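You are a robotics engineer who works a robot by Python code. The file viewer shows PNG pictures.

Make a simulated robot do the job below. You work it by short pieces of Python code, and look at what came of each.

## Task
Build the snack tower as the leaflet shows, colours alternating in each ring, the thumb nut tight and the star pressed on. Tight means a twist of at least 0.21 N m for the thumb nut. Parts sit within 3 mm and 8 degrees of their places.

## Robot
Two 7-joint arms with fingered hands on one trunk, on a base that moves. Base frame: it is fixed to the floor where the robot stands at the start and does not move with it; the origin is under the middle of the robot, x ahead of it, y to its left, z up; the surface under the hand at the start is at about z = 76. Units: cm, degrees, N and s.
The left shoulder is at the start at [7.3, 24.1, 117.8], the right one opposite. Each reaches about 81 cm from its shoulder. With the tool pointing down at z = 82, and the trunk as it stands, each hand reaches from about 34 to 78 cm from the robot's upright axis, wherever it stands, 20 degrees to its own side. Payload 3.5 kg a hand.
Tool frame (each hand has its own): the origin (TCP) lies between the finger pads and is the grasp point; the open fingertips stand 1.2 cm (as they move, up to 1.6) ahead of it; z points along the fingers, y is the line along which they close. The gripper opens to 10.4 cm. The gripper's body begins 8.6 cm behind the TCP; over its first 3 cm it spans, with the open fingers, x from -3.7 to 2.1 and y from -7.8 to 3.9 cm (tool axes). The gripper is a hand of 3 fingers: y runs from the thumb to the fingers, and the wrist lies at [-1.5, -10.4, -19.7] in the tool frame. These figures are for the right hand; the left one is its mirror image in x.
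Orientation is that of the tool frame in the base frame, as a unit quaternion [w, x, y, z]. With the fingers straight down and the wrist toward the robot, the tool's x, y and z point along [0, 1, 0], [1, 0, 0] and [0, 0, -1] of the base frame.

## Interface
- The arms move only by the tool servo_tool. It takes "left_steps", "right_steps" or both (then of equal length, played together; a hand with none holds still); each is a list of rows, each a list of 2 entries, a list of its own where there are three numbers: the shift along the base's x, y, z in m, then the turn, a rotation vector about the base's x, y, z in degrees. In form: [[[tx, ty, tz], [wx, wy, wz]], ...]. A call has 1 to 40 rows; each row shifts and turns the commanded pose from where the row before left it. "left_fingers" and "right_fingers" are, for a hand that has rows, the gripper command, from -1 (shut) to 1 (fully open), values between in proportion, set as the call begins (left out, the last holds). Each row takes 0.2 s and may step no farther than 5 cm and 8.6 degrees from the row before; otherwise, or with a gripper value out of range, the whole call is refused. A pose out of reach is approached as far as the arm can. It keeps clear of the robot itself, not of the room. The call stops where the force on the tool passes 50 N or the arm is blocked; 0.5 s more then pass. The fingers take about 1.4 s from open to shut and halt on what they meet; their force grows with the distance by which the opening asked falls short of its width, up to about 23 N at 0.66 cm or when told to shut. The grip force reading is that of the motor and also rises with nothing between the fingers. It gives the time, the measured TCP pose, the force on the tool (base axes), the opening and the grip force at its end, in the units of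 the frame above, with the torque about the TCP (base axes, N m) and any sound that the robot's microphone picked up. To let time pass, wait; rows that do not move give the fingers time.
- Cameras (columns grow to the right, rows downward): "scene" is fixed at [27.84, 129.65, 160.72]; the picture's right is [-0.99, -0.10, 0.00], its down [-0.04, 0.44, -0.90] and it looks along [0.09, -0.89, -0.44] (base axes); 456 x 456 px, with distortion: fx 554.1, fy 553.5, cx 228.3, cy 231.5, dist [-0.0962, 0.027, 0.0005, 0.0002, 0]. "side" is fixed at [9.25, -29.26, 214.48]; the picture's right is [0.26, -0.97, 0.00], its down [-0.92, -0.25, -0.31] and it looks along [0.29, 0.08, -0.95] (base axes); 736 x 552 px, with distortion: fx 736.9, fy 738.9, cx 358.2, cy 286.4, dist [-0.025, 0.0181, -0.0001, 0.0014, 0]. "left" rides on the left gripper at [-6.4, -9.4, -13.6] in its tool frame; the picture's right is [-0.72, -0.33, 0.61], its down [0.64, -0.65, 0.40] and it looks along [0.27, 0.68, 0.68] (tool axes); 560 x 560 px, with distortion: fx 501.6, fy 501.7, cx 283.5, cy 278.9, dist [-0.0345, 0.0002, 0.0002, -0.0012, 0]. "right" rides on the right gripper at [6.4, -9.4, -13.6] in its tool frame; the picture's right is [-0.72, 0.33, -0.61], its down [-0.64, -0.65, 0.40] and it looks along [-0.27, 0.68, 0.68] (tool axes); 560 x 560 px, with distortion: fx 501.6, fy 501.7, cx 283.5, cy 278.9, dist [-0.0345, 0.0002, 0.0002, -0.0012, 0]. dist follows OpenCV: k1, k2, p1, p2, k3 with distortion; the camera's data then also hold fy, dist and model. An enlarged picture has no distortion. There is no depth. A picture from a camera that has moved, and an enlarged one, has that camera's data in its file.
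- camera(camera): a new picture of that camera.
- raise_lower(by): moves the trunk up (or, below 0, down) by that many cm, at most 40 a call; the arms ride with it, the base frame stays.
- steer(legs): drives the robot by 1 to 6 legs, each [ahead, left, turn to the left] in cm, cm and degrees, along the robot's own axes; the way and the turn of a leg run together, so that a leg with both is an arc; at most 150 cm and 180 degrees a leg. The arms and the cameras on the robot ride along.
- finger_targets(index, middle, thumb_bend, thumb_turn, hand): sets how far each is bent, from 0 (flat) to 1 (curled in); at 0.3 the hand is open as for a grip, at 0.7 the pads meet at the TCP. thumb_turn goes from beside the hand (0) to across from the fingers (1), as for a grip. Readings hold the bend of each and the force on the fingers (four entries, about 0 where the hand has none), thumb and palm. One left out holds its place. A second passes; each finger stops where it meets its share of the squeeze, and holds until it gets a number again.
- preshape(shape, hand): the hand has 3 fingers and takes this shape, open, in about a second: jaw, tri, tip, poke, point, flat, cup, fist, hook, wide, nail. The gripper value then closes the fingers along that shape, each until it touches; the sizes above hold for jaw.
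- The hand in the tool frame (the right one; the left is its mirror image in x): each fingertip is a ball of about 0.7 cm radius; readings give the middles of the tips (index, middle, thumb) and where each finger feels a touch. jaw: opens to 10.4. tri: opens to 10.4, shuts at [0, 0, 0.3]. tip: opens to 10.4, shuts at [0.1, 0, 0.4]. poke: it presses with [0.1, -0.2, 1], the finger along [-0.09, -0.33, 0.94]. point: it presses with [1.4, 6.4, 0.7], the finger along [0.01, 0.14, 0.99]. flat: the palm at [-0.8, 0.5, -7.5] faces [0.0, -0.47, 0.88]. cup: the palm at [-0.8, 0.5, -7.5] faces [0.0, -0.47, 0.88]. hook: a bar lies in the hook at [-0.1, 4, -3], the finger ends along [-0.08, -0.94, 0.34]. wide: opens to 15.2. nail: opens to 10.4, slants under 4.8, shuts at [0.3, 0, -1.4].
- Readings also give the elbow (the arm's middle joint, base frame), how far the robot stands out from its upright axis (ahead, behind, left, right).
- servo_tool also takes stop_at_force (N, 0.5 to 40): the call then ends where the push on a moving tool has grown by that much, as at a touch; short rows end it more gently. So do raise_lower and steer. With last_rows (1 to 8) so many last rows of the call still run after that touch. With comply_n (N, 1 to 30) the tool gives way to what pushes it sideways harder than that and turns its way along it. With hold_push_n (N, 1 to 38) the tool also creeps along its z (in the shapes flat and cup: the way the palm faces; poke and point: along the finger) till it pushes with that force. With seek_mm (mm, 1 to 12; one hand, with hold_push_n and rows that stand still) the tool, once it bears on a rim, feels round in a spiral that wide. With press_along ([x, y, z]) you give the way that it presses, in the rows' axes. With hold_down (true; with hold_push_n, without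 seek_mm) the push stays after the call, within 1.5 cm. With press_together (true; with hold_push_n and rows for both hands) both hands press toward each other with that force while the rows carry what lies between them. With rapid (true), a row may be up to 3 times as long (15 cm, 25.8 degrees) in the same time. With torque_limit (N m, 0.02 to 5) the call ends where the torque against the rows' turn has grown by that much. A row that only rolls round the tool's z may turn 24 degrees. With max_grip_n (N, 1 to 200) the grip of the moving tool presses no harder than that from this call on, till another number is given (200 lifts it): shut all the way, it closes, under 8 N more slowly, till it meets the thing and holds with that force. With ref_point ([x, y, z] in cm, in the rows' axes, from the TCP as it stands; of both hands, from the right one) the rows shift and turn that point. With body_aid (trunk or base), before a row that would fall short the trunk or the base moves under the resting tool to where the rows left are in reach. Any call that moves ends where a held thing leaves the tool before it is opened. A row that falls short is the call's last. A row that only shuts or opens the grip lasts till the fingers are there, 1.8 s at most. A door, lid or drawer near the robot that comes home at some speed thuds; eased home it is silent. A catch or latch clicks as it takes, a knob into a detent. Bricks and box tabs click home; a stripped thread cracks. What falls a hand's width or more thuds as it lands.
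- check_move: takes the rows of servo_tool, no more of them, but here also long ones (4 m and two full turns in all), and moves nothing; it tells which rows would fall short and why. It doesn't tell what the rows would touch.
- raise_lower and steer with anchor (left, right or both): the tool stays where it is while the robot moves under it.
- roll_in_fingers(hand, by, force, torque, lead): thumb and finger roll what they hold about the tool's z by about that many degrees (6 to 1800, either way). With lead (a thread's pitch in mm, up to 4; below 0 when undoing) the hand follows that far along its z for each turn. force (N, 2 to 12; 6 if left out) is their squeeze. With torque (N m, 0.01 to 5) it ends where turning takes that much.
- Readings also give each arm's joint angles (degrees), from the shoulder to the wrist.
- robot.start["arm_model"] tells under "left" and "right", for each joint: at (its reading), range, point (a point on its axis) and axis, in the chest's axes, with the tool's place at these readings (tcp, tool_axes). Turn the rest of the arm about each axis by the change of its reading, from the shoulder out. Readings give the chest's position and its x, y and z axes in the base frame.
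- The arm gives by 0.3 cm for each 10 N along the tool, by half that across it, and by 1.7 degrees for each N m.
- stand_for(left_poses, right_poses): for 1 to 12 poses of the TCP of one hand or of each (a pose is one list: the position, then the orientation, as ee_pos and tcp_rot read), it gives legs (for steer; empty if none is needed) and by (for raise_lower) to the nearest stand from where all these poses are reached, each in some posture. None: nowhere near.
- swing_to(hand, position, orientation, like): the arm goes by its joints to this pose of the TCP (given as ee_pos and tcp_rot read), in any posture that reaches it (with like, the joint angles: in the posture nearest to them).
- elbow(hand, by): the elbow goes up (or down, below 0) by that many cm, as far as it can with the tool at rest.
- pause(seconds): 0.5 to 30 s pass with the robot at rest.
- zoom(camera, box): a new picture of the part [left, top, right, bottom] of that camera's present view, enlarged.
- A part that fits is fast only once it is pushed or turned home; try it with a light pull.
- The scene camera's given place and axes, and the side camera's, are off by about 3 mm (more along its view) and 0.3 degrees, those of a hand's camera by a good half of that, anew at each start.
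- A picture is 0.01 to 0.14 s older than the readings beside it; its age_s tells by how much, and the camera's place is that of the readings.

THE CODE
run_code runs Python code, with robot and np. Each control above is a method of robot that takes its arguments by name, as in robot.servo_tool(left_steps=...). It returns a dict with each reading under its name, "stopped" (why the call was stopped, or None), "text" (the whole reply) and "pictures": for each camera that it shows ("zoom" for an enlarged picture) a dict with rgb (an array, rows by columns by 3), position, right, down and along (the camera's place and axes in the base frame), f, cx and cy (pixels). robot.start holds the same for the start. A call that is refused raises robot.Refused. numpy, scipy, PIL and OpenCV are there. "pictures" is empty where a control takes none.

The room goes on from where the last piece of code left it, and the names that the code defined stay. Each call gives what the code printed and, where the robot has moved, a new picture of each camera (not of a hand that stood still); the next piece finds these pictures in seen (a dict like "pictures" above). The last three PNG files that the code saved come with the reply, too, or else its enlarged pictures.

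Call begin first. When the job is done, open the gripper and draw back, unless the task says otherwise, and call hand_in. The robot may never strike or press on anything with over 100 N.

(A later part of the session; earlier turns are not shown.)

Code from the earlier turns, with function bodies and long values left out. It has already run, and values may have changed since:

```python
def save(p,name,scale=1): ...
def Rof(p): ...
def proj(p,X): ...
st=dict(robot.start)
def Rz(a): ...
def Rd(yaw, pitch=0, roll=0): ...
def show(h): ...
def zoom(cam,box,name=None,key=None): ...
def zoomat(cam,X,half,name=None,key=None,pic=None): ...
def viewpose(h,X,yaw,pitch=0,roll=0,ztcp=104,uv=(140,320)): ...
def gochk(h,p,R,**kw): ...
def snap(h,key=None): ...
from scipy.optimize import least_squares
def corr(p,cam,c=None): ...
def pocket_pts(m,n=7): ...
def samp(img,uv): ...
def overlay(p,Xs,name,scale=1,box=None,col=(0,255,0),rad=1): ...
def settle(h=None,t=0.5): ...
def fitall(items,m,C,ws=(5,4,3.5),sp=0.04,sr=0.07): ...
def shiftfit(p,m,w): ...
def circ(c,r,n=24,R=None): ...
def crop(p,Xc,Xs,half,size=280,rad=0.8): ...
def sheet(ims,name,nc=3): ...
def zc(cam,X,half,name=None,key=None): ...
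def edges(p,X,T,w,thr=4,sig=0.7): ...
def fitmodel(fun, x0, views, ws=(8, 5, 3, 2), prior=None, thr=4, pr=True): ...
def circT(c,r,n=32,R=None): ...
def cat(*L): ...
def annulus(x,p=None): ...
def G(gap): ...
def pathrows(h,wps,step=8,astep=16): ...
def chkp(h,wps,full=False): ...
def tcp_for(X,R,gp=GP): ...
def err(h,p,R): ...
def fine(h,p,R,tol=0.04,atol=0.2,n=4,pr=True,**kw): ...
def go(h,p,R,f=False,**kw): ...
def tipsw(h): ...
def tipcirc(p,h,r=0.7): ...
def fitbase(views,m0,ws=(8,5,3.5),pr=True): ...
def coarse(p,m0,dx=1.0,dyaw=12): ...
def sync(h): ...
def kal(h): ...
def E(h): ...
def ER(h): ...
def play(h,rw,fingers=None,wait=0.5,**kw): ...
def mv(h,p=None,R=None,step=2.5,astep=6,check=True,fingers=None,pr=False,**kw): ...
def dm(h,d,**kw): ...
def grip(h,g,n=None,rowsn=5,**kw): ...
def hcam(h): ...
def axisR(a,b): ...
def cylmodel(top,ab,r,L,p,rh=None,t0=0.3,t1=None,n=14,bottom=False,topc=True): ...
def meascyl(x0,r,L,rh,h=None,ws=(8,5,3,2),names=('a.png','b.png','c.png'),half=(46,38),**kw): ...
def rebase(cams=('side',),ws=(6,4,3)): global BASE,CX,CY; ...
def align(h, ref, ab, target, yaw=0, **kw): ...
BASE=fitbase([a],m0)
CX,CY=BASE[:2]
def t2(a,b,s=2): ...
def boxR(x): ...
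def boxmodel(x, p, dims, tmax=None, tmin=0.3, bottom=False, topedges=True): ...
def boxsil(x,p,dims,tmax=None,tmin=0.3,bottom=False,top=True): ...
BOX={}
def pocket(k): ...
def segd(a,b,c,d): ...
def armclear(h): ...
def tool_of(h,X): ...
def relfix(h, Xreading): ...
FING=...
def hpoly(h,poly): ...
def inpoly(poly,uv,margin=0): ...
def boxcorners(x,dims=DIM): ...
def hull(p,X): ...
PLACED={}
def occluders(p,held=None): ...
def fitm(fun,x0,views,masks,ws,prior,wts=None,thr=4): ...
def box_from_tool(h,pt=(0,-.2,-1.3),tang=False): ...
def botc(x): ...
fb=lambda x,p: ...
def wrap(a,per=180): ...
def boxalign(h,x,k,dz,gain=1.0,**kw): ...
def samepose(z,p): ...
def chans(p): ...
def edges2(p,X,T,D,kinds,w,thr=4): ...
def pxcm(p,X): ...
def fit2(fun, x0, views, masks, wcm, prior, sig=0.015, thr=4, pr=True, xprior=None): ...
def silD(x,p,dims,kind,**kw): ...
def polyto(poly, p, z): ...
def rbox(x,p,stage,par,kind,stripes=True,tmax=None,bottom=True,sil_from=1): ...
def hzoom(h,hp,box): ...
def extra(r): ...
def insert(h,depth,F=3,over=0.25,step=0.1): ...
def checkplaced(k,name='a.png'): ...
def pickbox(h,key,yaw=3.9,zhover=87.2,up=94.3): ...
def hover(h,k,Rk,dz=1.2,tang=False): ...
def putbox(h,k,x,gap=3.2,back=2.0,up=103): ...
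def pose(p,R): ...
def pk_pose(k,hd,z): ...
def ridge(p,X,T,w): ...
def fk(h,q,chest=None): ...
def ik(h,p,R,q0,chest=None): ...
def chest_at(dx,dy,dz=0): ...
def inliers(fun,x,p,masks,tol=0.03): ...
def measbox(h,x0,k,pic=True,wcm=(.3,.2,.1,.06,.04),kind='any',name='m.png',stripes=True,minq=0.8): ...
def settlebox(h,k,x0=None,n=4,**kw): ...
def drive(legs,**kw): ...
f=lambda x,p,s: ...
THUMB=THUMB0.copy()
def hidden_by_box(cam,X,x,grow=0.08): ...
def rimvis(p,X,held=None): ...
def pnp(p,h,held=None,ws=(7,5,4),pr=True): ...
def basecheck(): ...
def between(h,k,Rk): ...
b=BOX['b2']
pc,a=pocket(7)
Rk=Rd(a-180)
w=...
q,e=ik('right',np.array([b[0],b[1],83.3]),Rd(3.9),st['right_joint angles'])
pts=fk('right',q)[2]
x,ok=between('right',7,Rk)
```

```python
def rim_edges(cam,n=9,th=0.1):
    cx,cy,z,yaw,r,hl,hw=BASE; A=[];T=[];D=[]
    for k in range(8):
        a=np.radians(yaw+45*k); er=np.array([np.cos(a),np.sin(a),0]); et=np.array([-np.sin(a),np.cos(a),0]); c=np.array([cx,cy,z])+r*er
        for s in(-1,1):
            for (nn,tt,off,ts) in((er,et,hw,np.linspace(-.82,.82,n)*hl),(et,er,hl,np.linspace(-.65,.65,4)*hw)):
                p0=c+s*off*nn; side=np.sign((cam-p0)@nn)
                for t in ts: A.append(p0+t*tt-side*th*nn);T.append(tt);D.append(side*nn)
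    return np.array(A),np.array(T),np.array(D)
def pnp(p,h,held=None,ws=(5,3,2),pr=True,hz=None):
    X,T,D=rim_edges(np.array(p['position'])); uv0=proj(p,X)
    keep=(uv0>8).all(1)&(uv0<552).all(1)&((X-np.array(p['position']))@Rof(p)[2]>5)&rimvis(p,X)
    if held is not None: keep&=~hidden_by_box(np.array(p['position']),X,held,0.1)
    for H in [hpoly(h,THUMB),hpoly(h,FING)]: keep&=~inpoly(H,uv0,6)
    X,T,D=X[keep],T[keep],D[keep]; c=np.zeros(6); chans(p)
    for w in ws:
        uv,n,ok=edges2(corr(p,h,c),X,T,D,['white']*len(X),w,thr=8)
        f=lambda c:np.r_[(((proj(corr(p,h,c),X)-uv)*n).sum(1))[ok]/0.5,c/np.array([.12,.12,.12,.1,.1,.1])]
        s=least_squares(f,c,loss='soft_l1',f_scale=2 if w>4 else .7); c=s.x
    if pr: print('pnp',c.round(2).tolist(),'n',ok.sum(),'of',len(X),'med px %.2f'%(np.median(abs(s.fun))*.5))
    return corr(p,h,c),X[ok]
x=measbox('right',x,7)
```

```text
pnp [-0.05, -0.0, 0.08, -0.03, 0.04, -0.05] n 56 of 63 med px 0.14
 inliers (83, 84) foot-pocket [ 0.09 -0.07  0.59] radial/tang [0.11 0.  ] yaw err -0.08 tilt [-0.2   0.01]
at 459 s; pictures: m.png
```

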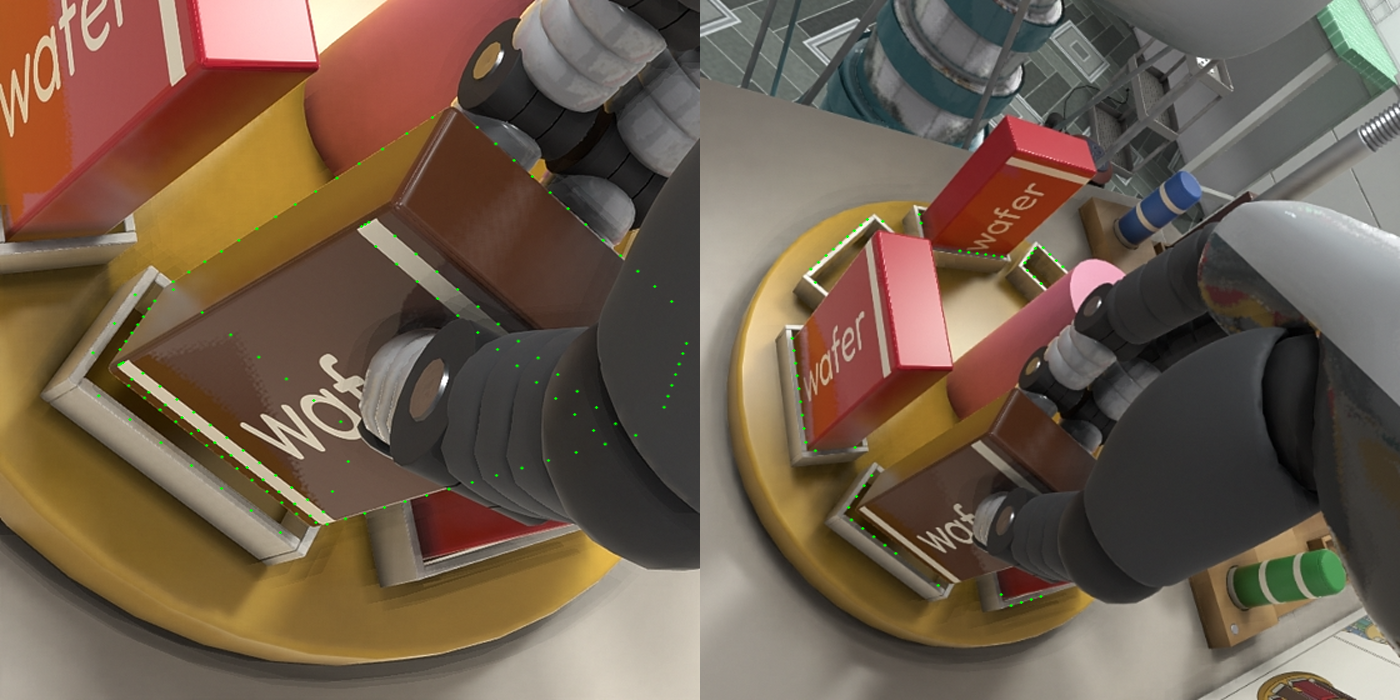

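```python
x,ok=settlebox('right',7,x); print(ok)
if ok:
    putbox('right',7,x,up=98)
    mv('right',[56,-35,103],Rd(90))
    mv('right',[55,-48,103],Rd(40))
    checkplaced(7); basecheck()
```

```text
pnp [-0.05, -0.0, 0.08, -0.04, 0.04, -0.05] n 56 of 63 med px 0.15
 inliers (83, 84) foot-pocket [ 0.09 -0.08  0.6 ] radial/tang [ 0.12 -0.  ] yaw err -0.07 tilt [-0.18  0.01]
pnp [-0.02, 0.16, 0.06, -0.02, 0.06, 0.03] n 59 of 65 med px 0.11
 inliers (83, 84) foot-pocket [0.08 0.   0.3 ] radial/tang [0.06 0.05] yaw err 0.41 tilt [0.29 0.1 ]
True
  STOP: stopped in row 18 (right hand): the force on the tool changed by as much as was asked; the commanded pose now lies on the row's line, as far along as the tool got F [0.8, 0.1, 1.3]
 went 1.45 of 1.51 F [0.3, 0.2, 0.2] stop
gap 3.24 grip 0.0 ff [0.0, 0.1, 0.0, 0.0, 0.0, 0.0] tips [[0.92, 2.29, 0.46], [-0.81, 2.39, 0.43], [0.04, -2.42, 0.29]] F [0.6, 0.4, 0.4]
 placed 7 top off [0.02 0.01] yaw -0.54
 base check: n 87 of 104 med px 0.20
at 476 s; pictures: scene, right, side, m.png, a.png
```

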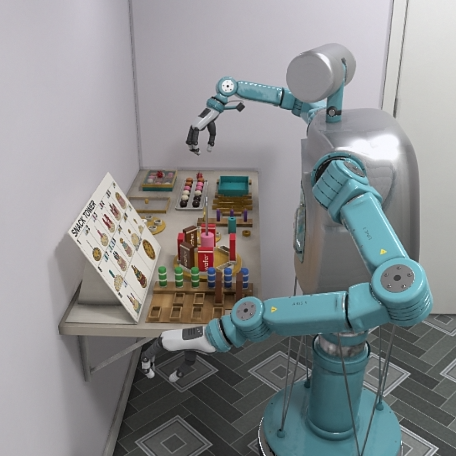

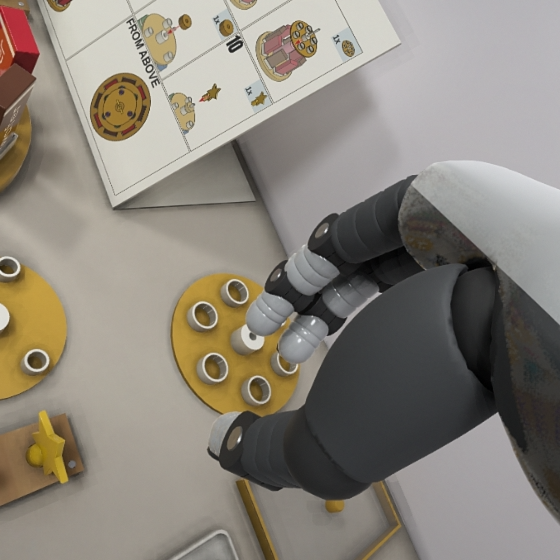

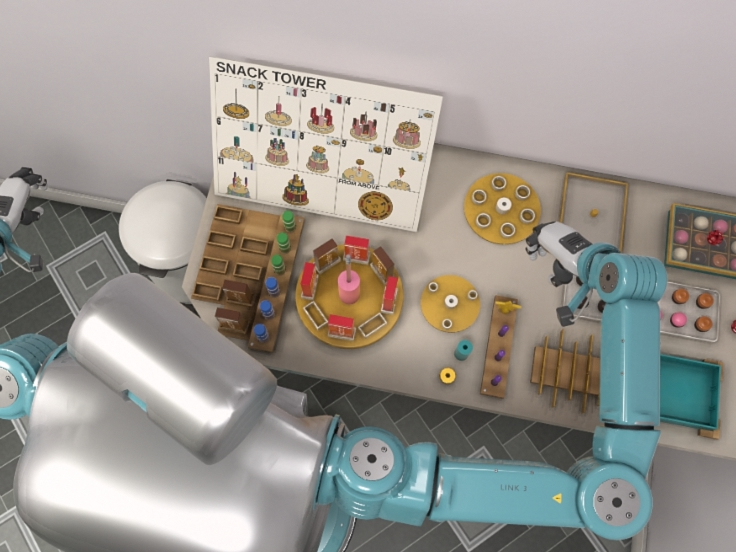

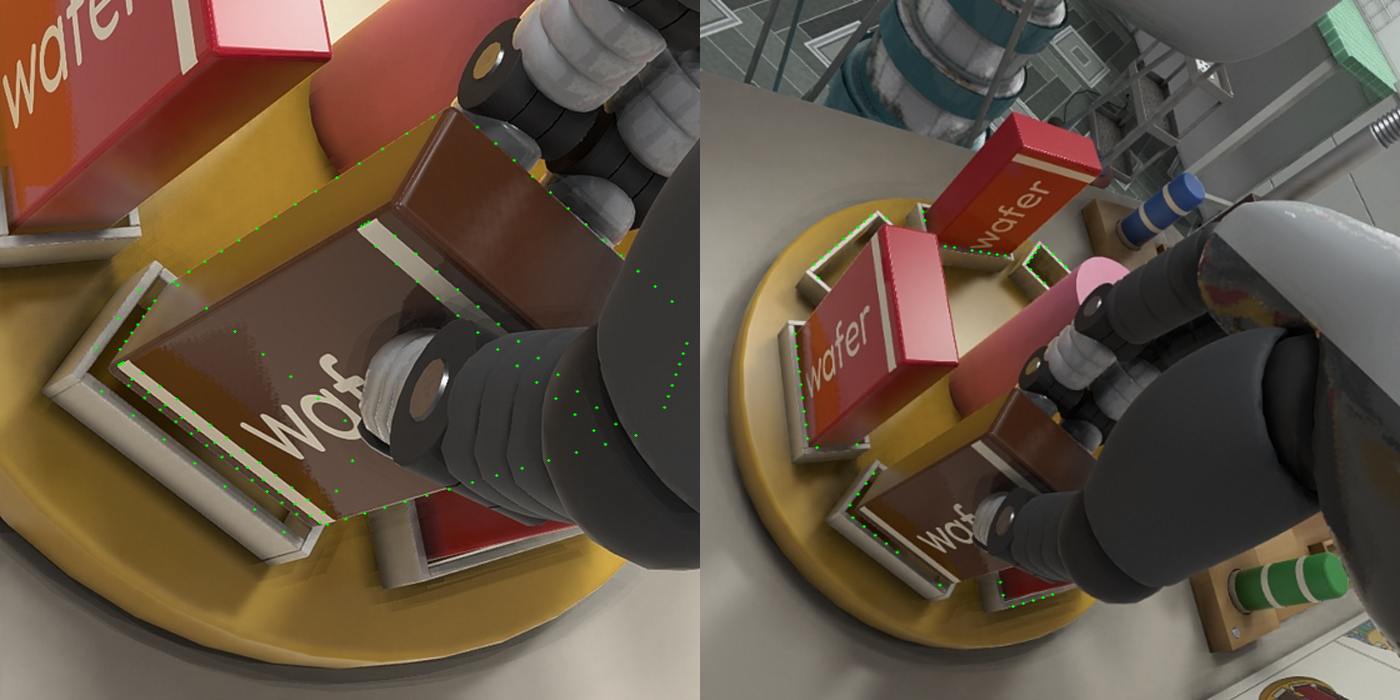

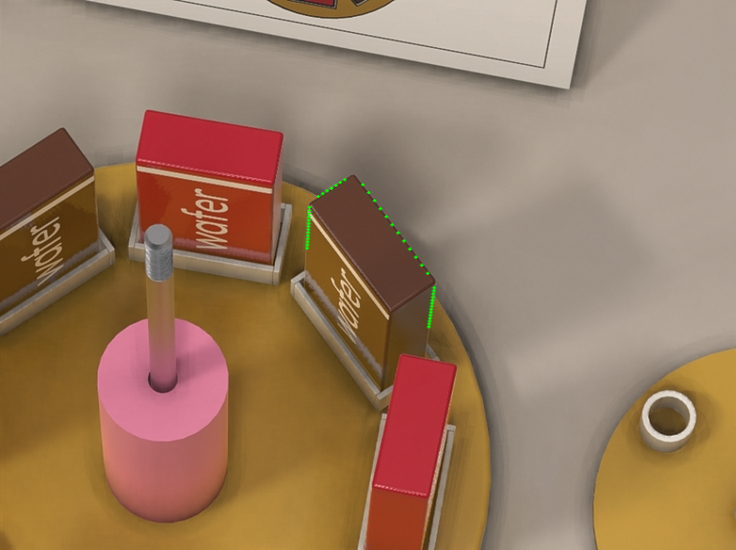

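```python
drive([[-9,5,0]])
b=BOX['b0']; pc,a=pocket(5); Rk=Rd(a-180)
w=[([46,-30,108],Rd(20)),([43,-4,106],Rd(4)),([b[0],b[1],97],Rd(3.9)),([b[0],b[1],83.3],Rd(3.9)),([b[0],b[1],96],Rd(3.9)),([40,-10,96],Rd(10)),([41,-20,96],Rd(35)),([pc[0]-.5,pc[1]-.6,96],Rk),([pc[0],pc[1],85],Rk)]
ok,t=chkp('right',w); print(ok,t)
if ok:
    mv('right',*w[0]); mv('right',*w[1],fingers=G(3.3)); mv('right',*w[2])
    pickbox('right','b0',up=96)
```

```text
robot [-0.63, -0.28, -0.1] stopped None chest [4.73, 0.06, 117.64] [41.37 49.92 85.99] [ 46.21 -43.1  102.88]
True every row is in reach
right wrist [ 28.   1. 107.] elbow [ 37. -25. 112.] forearm-rod 19.3 J [90.5, 6.9, -105.0, 119.0, 40.3, -94.2, 112.4]
 fit [38.08, 3.08, 84.67, 4.21] sd [0.02, 0.01, 0.04, 0.2] med mm 0.06 [41]
 off [ 0.03 -0.1   0.07  0.31]
gap 1.52 grip 8.2 ff [4.0, 3.5, 0.1, 0.0, 7.5, 0.0] tips [[0.77, 1.36, 0.46], [-0.92, 1.33, 0.41], [0.01, -1.58, 0.29]] F [0.0, -0.1, 0.5]
right t 499.4 pos [38.14  2.94 95.97] yaw 3.8 z [-0.003, -0.0, -1.0] F [0.5, -0.6, 0.6] T [0.0, 0.04, -0.03] gap 1.22 grip 7.6 stopped None
at 499 s; pictures: scene, right, left, side, a.png
```

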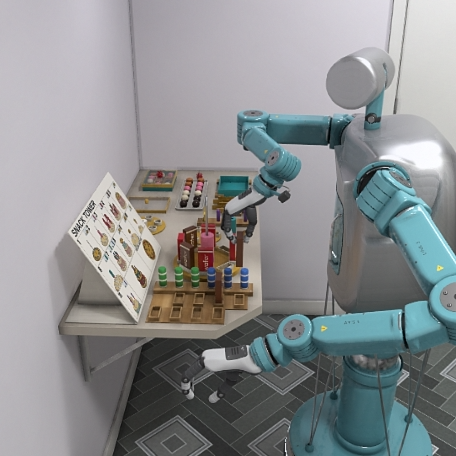

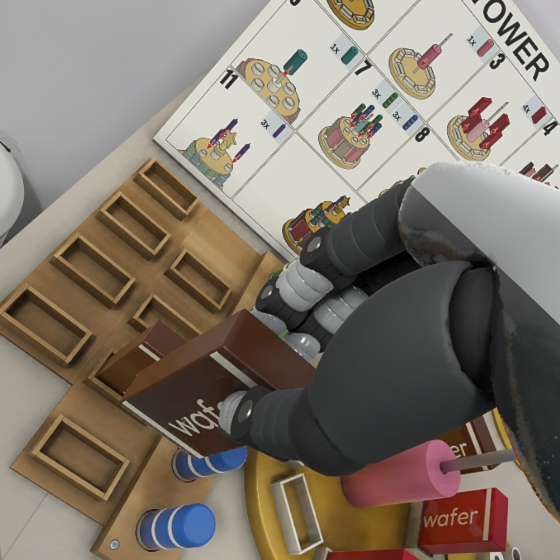

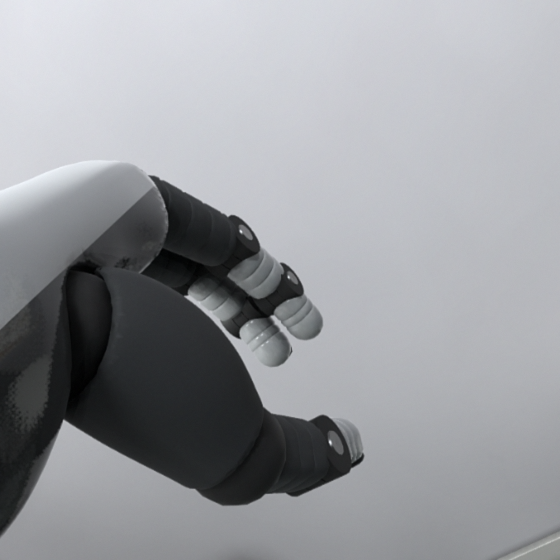

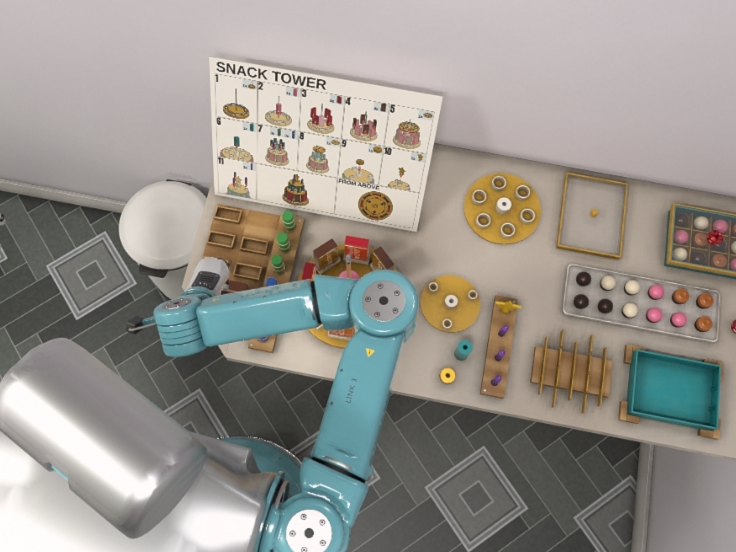

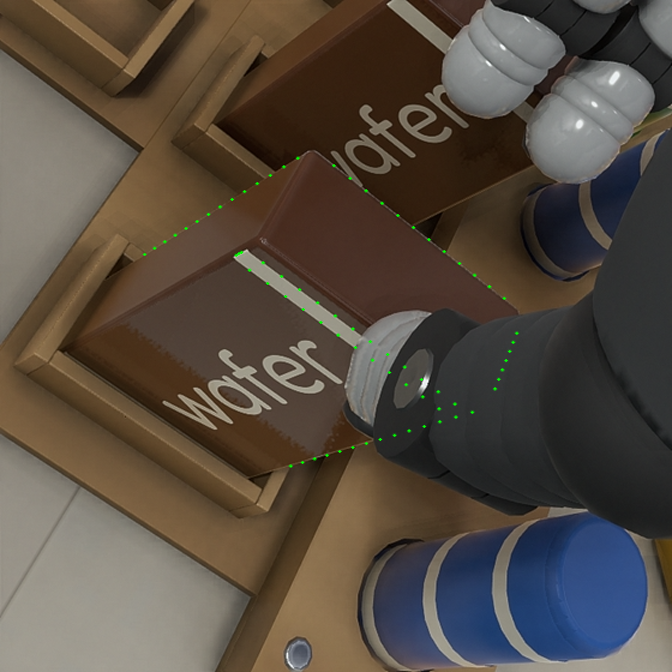

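```python
for p,R in w[5:8]: mv('right',p,R,step=1.5)
basecheck()
x,ok=between('right',5,Rk); print(ok)
if ok:
    putbox('right',5,x,up=98,back=1.5)
    mv('right',[46,-45,102],Rd(40))
    checkplaced(5); basecheck()
```

```text
base check: n 69 of 104 med px 0.15
right wrist [ 39. -31. 114.] elbow [ 20. -52. 117.] forearm-rod 23.4 J [99.9, 69.7, -98.5, 121.6, 84.6, -47.0, 3.0]
pnp [-0.08, 0.02, 0.02, -0.06, 0.02, -0.0] n 87 of 88 med px 0.07
 inliers (85, 87) foot-pocket [-0.2   0.1   8.34] radial/tang [ 0.05 -0.22] yaw err -0.61 tilt [-1.08  0.07]
pnp [-0.04, 0.07, -0.02, 0.02, 0.02, -0.06] n 62 of 64 med px 0.10
 inliers (84, 86) foot-pocket [0.08 0.29 1.03] radial/tang [-0.27 -0.12] yaw err -1.45 tilt [ 1.86 -1.47]
pnp [-0.05, 0.04, 0.02, -0.13, 0.03, 0.02] n 58 of 60 med px 0.10
 inliers (86, 86) foot-pocket [0.07 0.   0.42] radial/tang [-0.05  0.05] yaw err 0.47 tilt [-0.08 -0.14]
True
  STOP: stopped in row 19 (right hand): the force on the tool changed by as much as was asked; the commanded pose now lies on the row's line, as far along as the tool got F [-0.5, 0.6, 1.0]
 went 1.64 of 1.63 F [-0.8, 0.8, 1.2] stop
gap 2.98 grip 0.1 ff [0.0, 0.0, 0.1, 0.0, 0.0, 0.1] tips [[0.95, 2.31, 0.37], [-0.95, 2.25, 0.31], [0.01, -2.29, 0.29]] F [0.3, -0.4, -0.5]
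 placed 5 top off [-0.   -0.11] yaw 0.94
 base check: n 85 of 92 med px 0.35
at 528 s; pictures: scene, right, side, b.png, m.png, a.png
```

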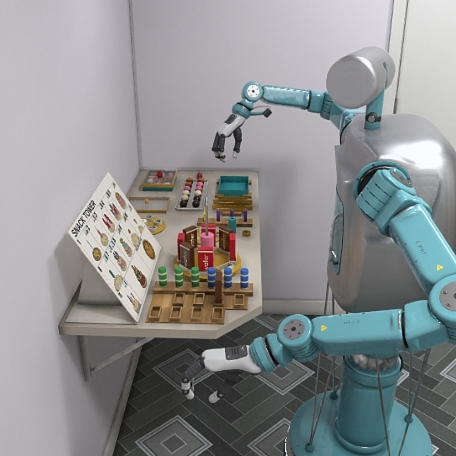

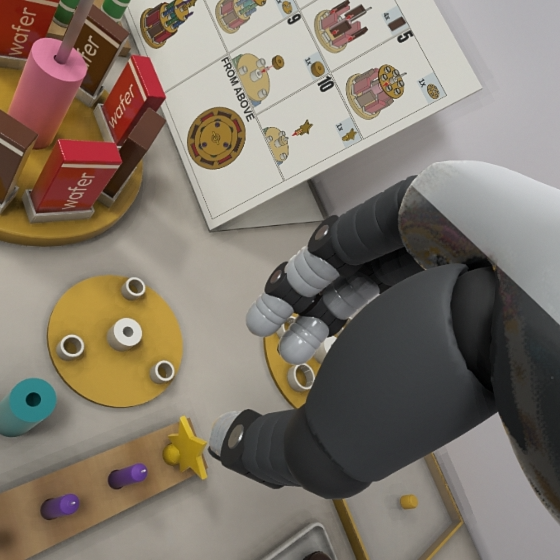

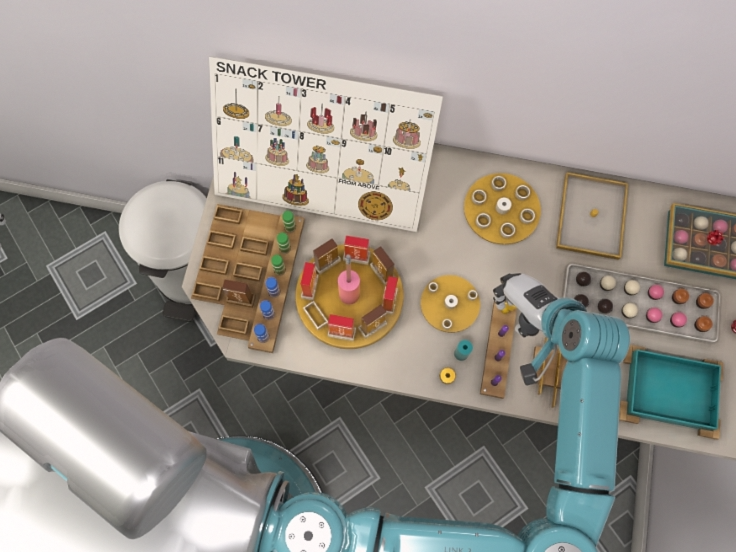

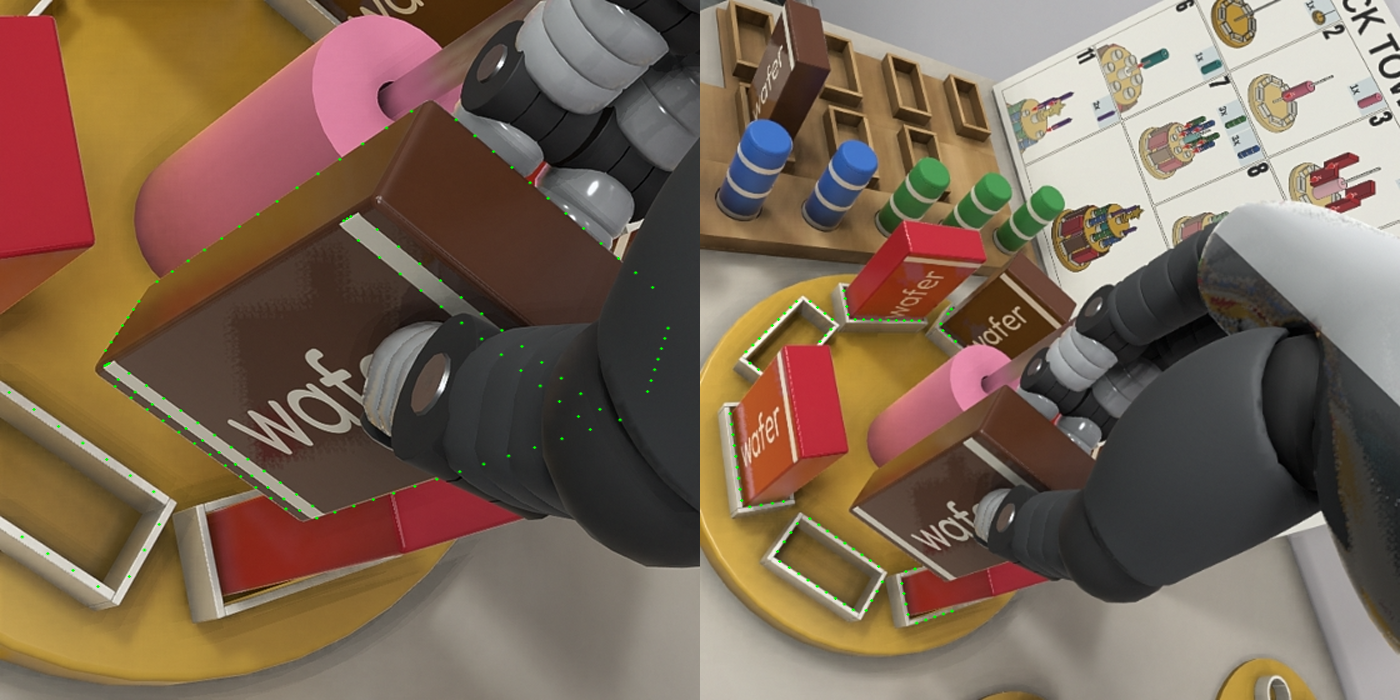

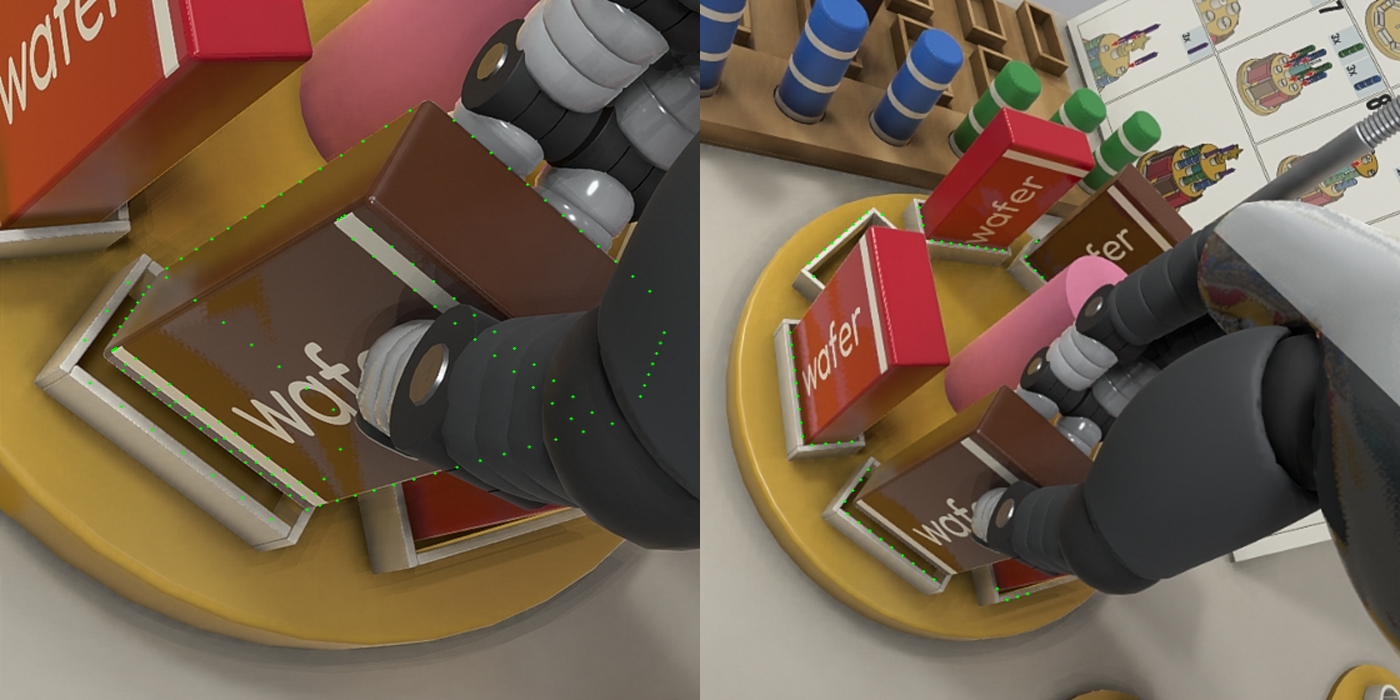

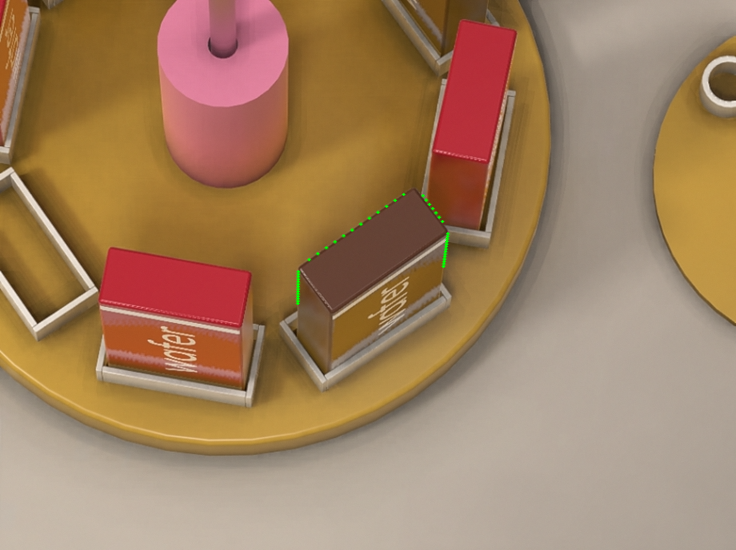

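```python
def basecheck(update=False):
    global BASE,CX,CY
    v=zc('side',[CX,CY,78.5],62); X,T,D=rim_edges(np.array(v['position'])); keep=rimvis(v,X)
    if 'MIDZ' in globals(): keep&=~inpoly(hull(v,circ([CX,CY,MIDZ],MIDR,40)),proj(v,X),3)
    X,T,D=X[keep],T[keep],D[keep]; c0=np.array([CX,CY,0]); x=np.zeros(3)
    tf=lambda x:(X-c0)@Rz(x[2]).T+c0+[x[0],x[1],0]
    for w in(5,3):
        uv,n,ok=edges2(v,tf(x),T,D,['white']*len(X),w,thr=8)
        s=least_squares(lambda x:((proj(v,tf(x))-uv)*n).sum(1)[ok],x,loss='cauchy',f_scale=.6); x=s.x
    print(' base check: shift',x.round(3).tolist(),'n',ok.sum(),'of',len(X),'med px %.2f'%np.median(abs(s.fun)))
    if ok.sum()<25 or np.median(abs(s.fun))>0.6: raise RuntimeError('base not found')
    if update: BASE[[0,1,3]]+=x; CX,CY=BASE[:2]
    elif np.abs(x[:2]).max()>0.05 or abs(x[2])>.4: raise RuntimeError('base moved')
basecheck()
b=BOX['b1']; pc,a=pocket(3); Rk=Rd(a-180)
w=[([45,35,102],Rd(0,10)),([45,10,100],Rd(3.9)),([b[0],b[1],83.3],Rd(3.9)),([b[0],b[1],96],Rd(3.9)),([pc[0]-1,pc[1]+3,96],Rk),([pc[0],pc[1],85],Rk)]
ok,t=chkp('left',w); print(ok,t)
if ok:
    mv('left',*w[0]); mv('left',*w[1],fingers=G(3.3))
    pickbox('left','b1',up=96)
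    mv('left',*w[4],step=1.5)
    x,ok=between('left',3,Rk); print(ok)
```

```text
base check: shift [-0.002, -0.008, -0.021] n 124 of 124 med px 0.10
True every row is in reach
left wrist [ 33.   4. 107.] elbow [ 36.  31. 116.] forearm-rod 27.8 J [97.3, 17.7, -110.9, 118.4, 43.2, -85.0, 113.9]
 fit [43.54, 3.55, 84.56, 3.79] sd [0.02, 0.01, 0.04, 0.2] med mm 0.05 [42]
 off [-0.01 -0.03 -0.04 -0.11]
gap 1.21 grip 8.1 ff [3.8, 5.6, 0.1, 0.0, 9.4, 0.0] tips [[-0.86, 1.43, 0.37], [0.9, 1.4, 0.4], [0.04, -1.39, 0.37]] F [0.0, 0.0, -0.1]
left t 548.1 pos [43.58  3.59 96.04] yaw 3.8 z [-0.001, -0.001, -1.0] F [-0.2, 0.2, -0.8] T [-0.02, 0.0, 0.02] gap 1.12 grip 8.2 stopped None
left wrist [ 37.  -4. 114.] elbow [ 37.  23. 120.] forearm-rod 23.5 J [104.7, 4.0, -102.5, 101.5, 57.7, -59.8, 70.1]
pnp [0.01, -0.07, -0.02, -0.0, 0.01, 0.11] n 74 of 74 med px 0.08
 inliers (78, 84) foot-pocket [0.31 0.03 8.28] radial/tang [-0.21 -0.22] yaw err 3.80 tilt [ 0.38 -1.85]
pnp [0.02, -0.03, -0.04, 0.01, 0.02, 0.08] n 54 of 54 med px 0.07
 inliers (70, 84) foot-pocket [-0.13  0.03  1.17] radial/tang [0.12 0.06] yaw err 0.18 tilt [0.22 0.18]
pnp [-0.01, 0.06, -0.08, 0.06, 0.01, 0.07] n 51 of 52 med px 0.08
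 inliers (81, 84) foot-pocket [0.   0.03 0.31] radial/tang [ 0.02 -0.03] yaw err -0.35 tilt [0.2  0.17]
True
at 559 s; pictures: scene, left, side, a.png, b.png, m.png
```

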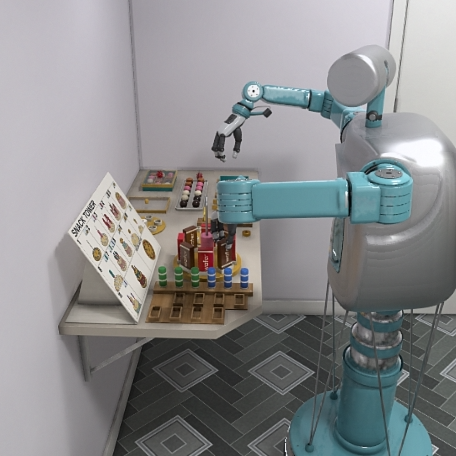

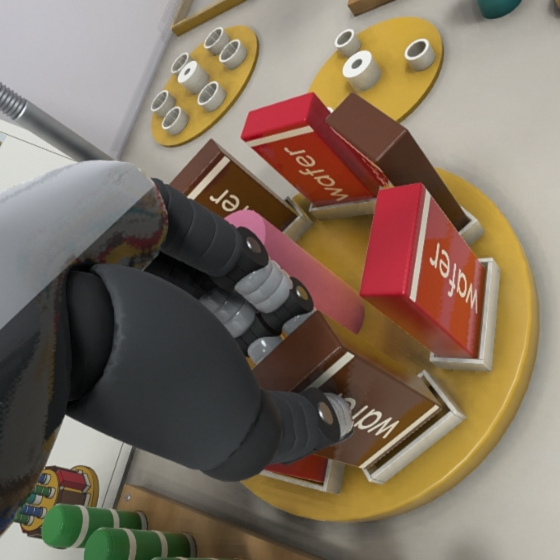

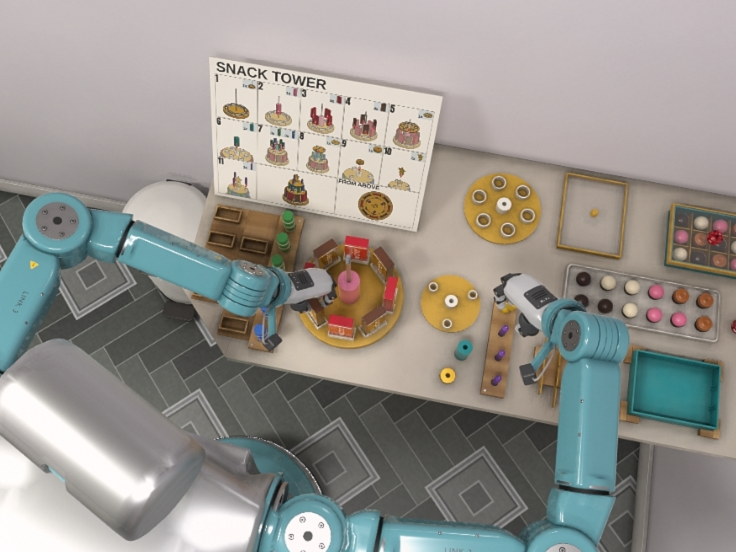

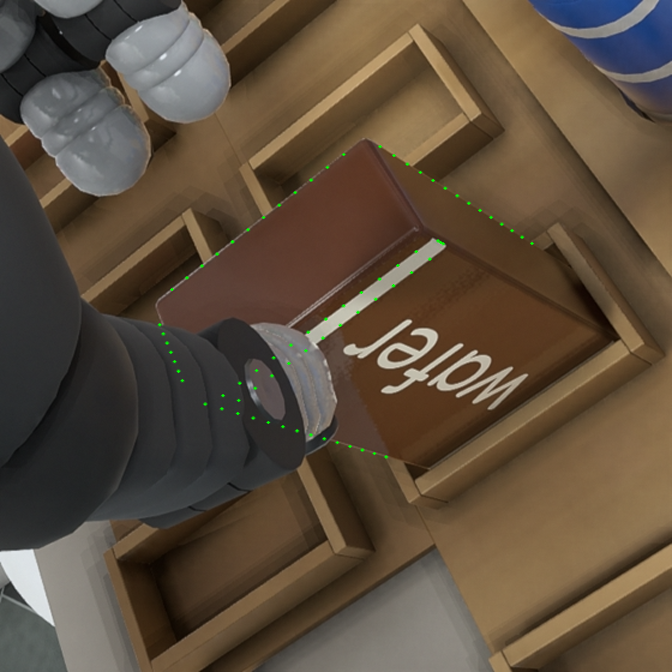

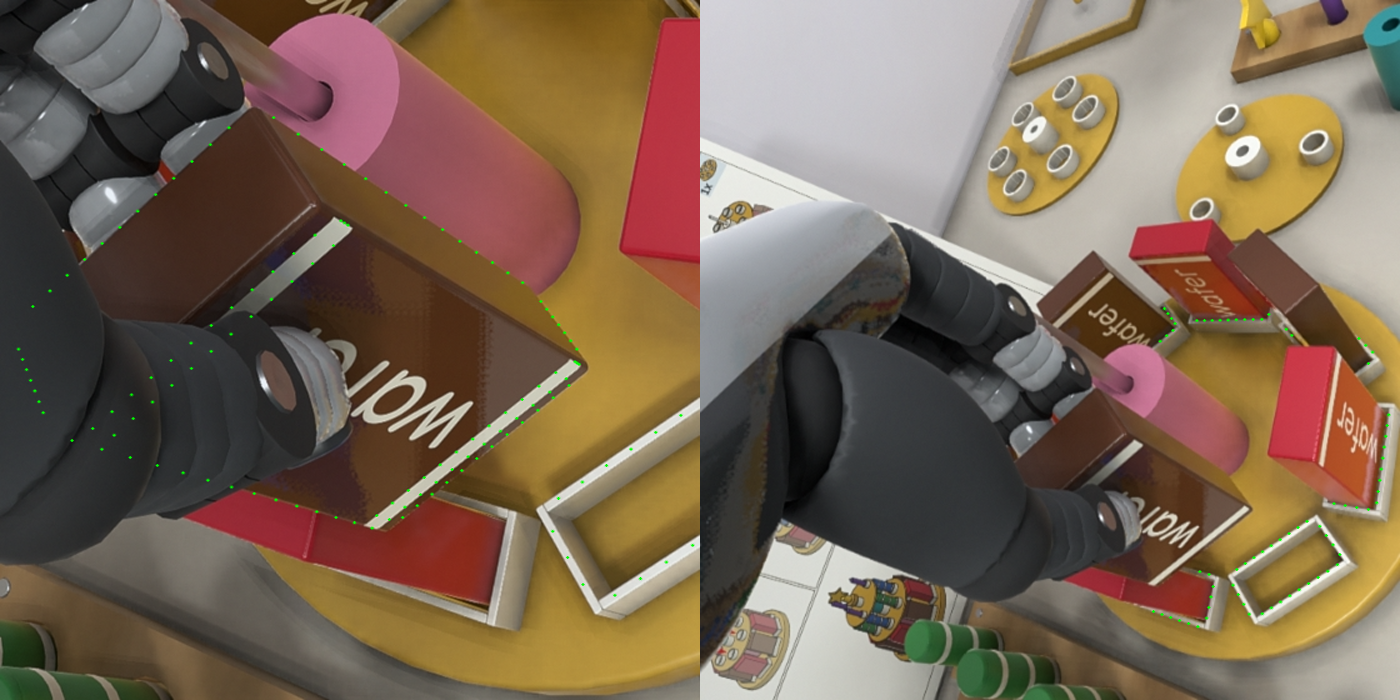

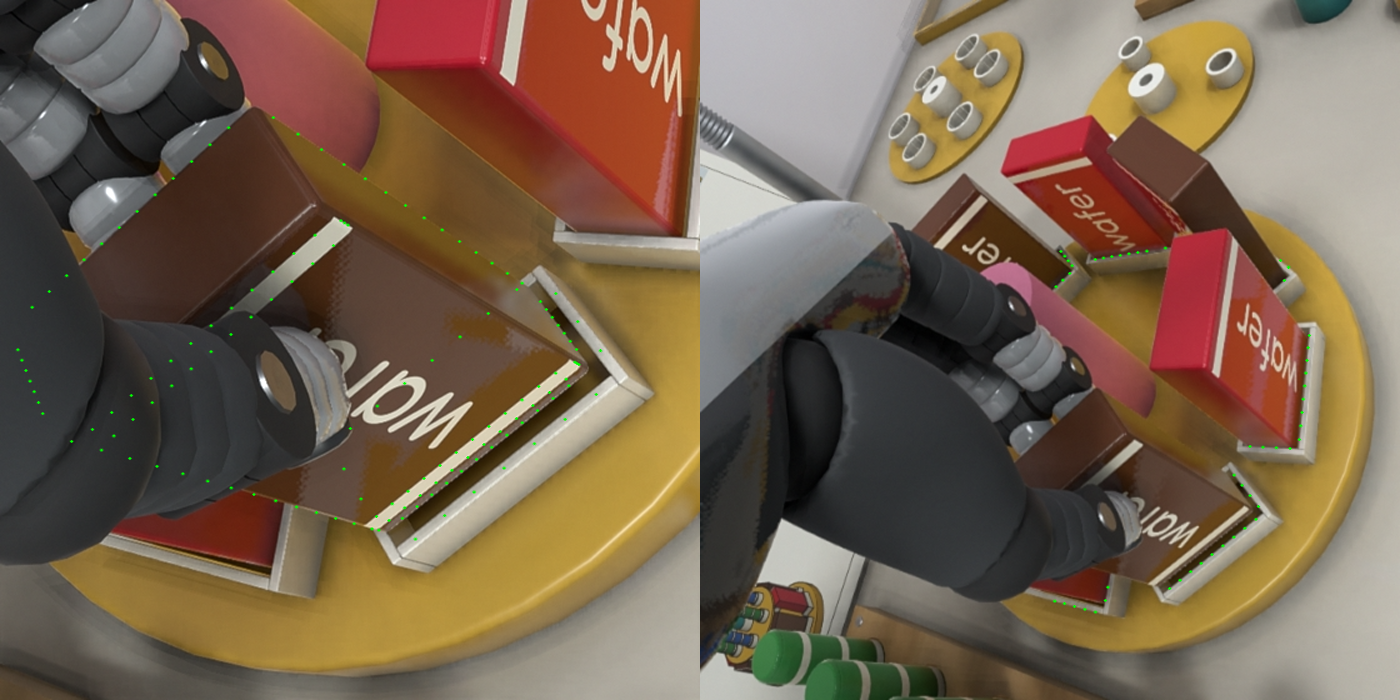

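```python
putbox('left',3,x,up=99,back=1.5)
mv('left',[45,10,101],Rd(-10)); mv('left',[44,38,100],Rd(0,10)); mv('left',[42,48,85],Rd(10,25))
basecheck()
for k in range(8): PLACED[k]=checkplaced(k,None)
zc('side',[CX,CY,82],66,'a.png'); save(zc('scene',[CX,CY,86],48),'b.png',1.6)
sm=zc('side',[76,-41.5,77],46,'c.png'); cm=zc('scene',[76,-41.5,77],38)
```

```text
STOP: stopped in row 18 (left hand): the force on the tool changed by as much as was asked; the commanded pose now lies on the row's line, as far along as the tool got F [-0.1, 0.5, 0.5]
 went 1.52 of 1.52 F [0.3, 0.2, 1.3] stop
gap 3.17 grip 0.1 ff [0.0, 0.0, 0.1, 0.1, 0.0, 0.0] tips [[-0.89, 2.34, 0.39], [0.79, 2.33, 0.39], [-0.02, -2.37, 0.33]] F [-0.4, 0.0, -0.4]
 base check: shift [-0.005, -0.005, -0.011] n 103 of 107 med px 0.16
 placed 0 top off [-0.01 -0.01] yaw 0.41
 placed 1 top off [-0.06  0.01] yaw 0.22
 placed 2 top off [-0.08 -0.11] yaw -0.48
 placed 3 top off [ 0. -0.] yaw 0.14
 placed 4 top off [0.06 0.03] yaw -0.06
 placed 5 top off [-0.01 -0.11] yaw 0.99
 placed 6 top off [-0.06  0.02] yaw -1.79
 placed 7 top off [0.02 0.01] yaw -0.4
at 581 s; pictures: scene, left, side, a.png, b.png, c.png
```

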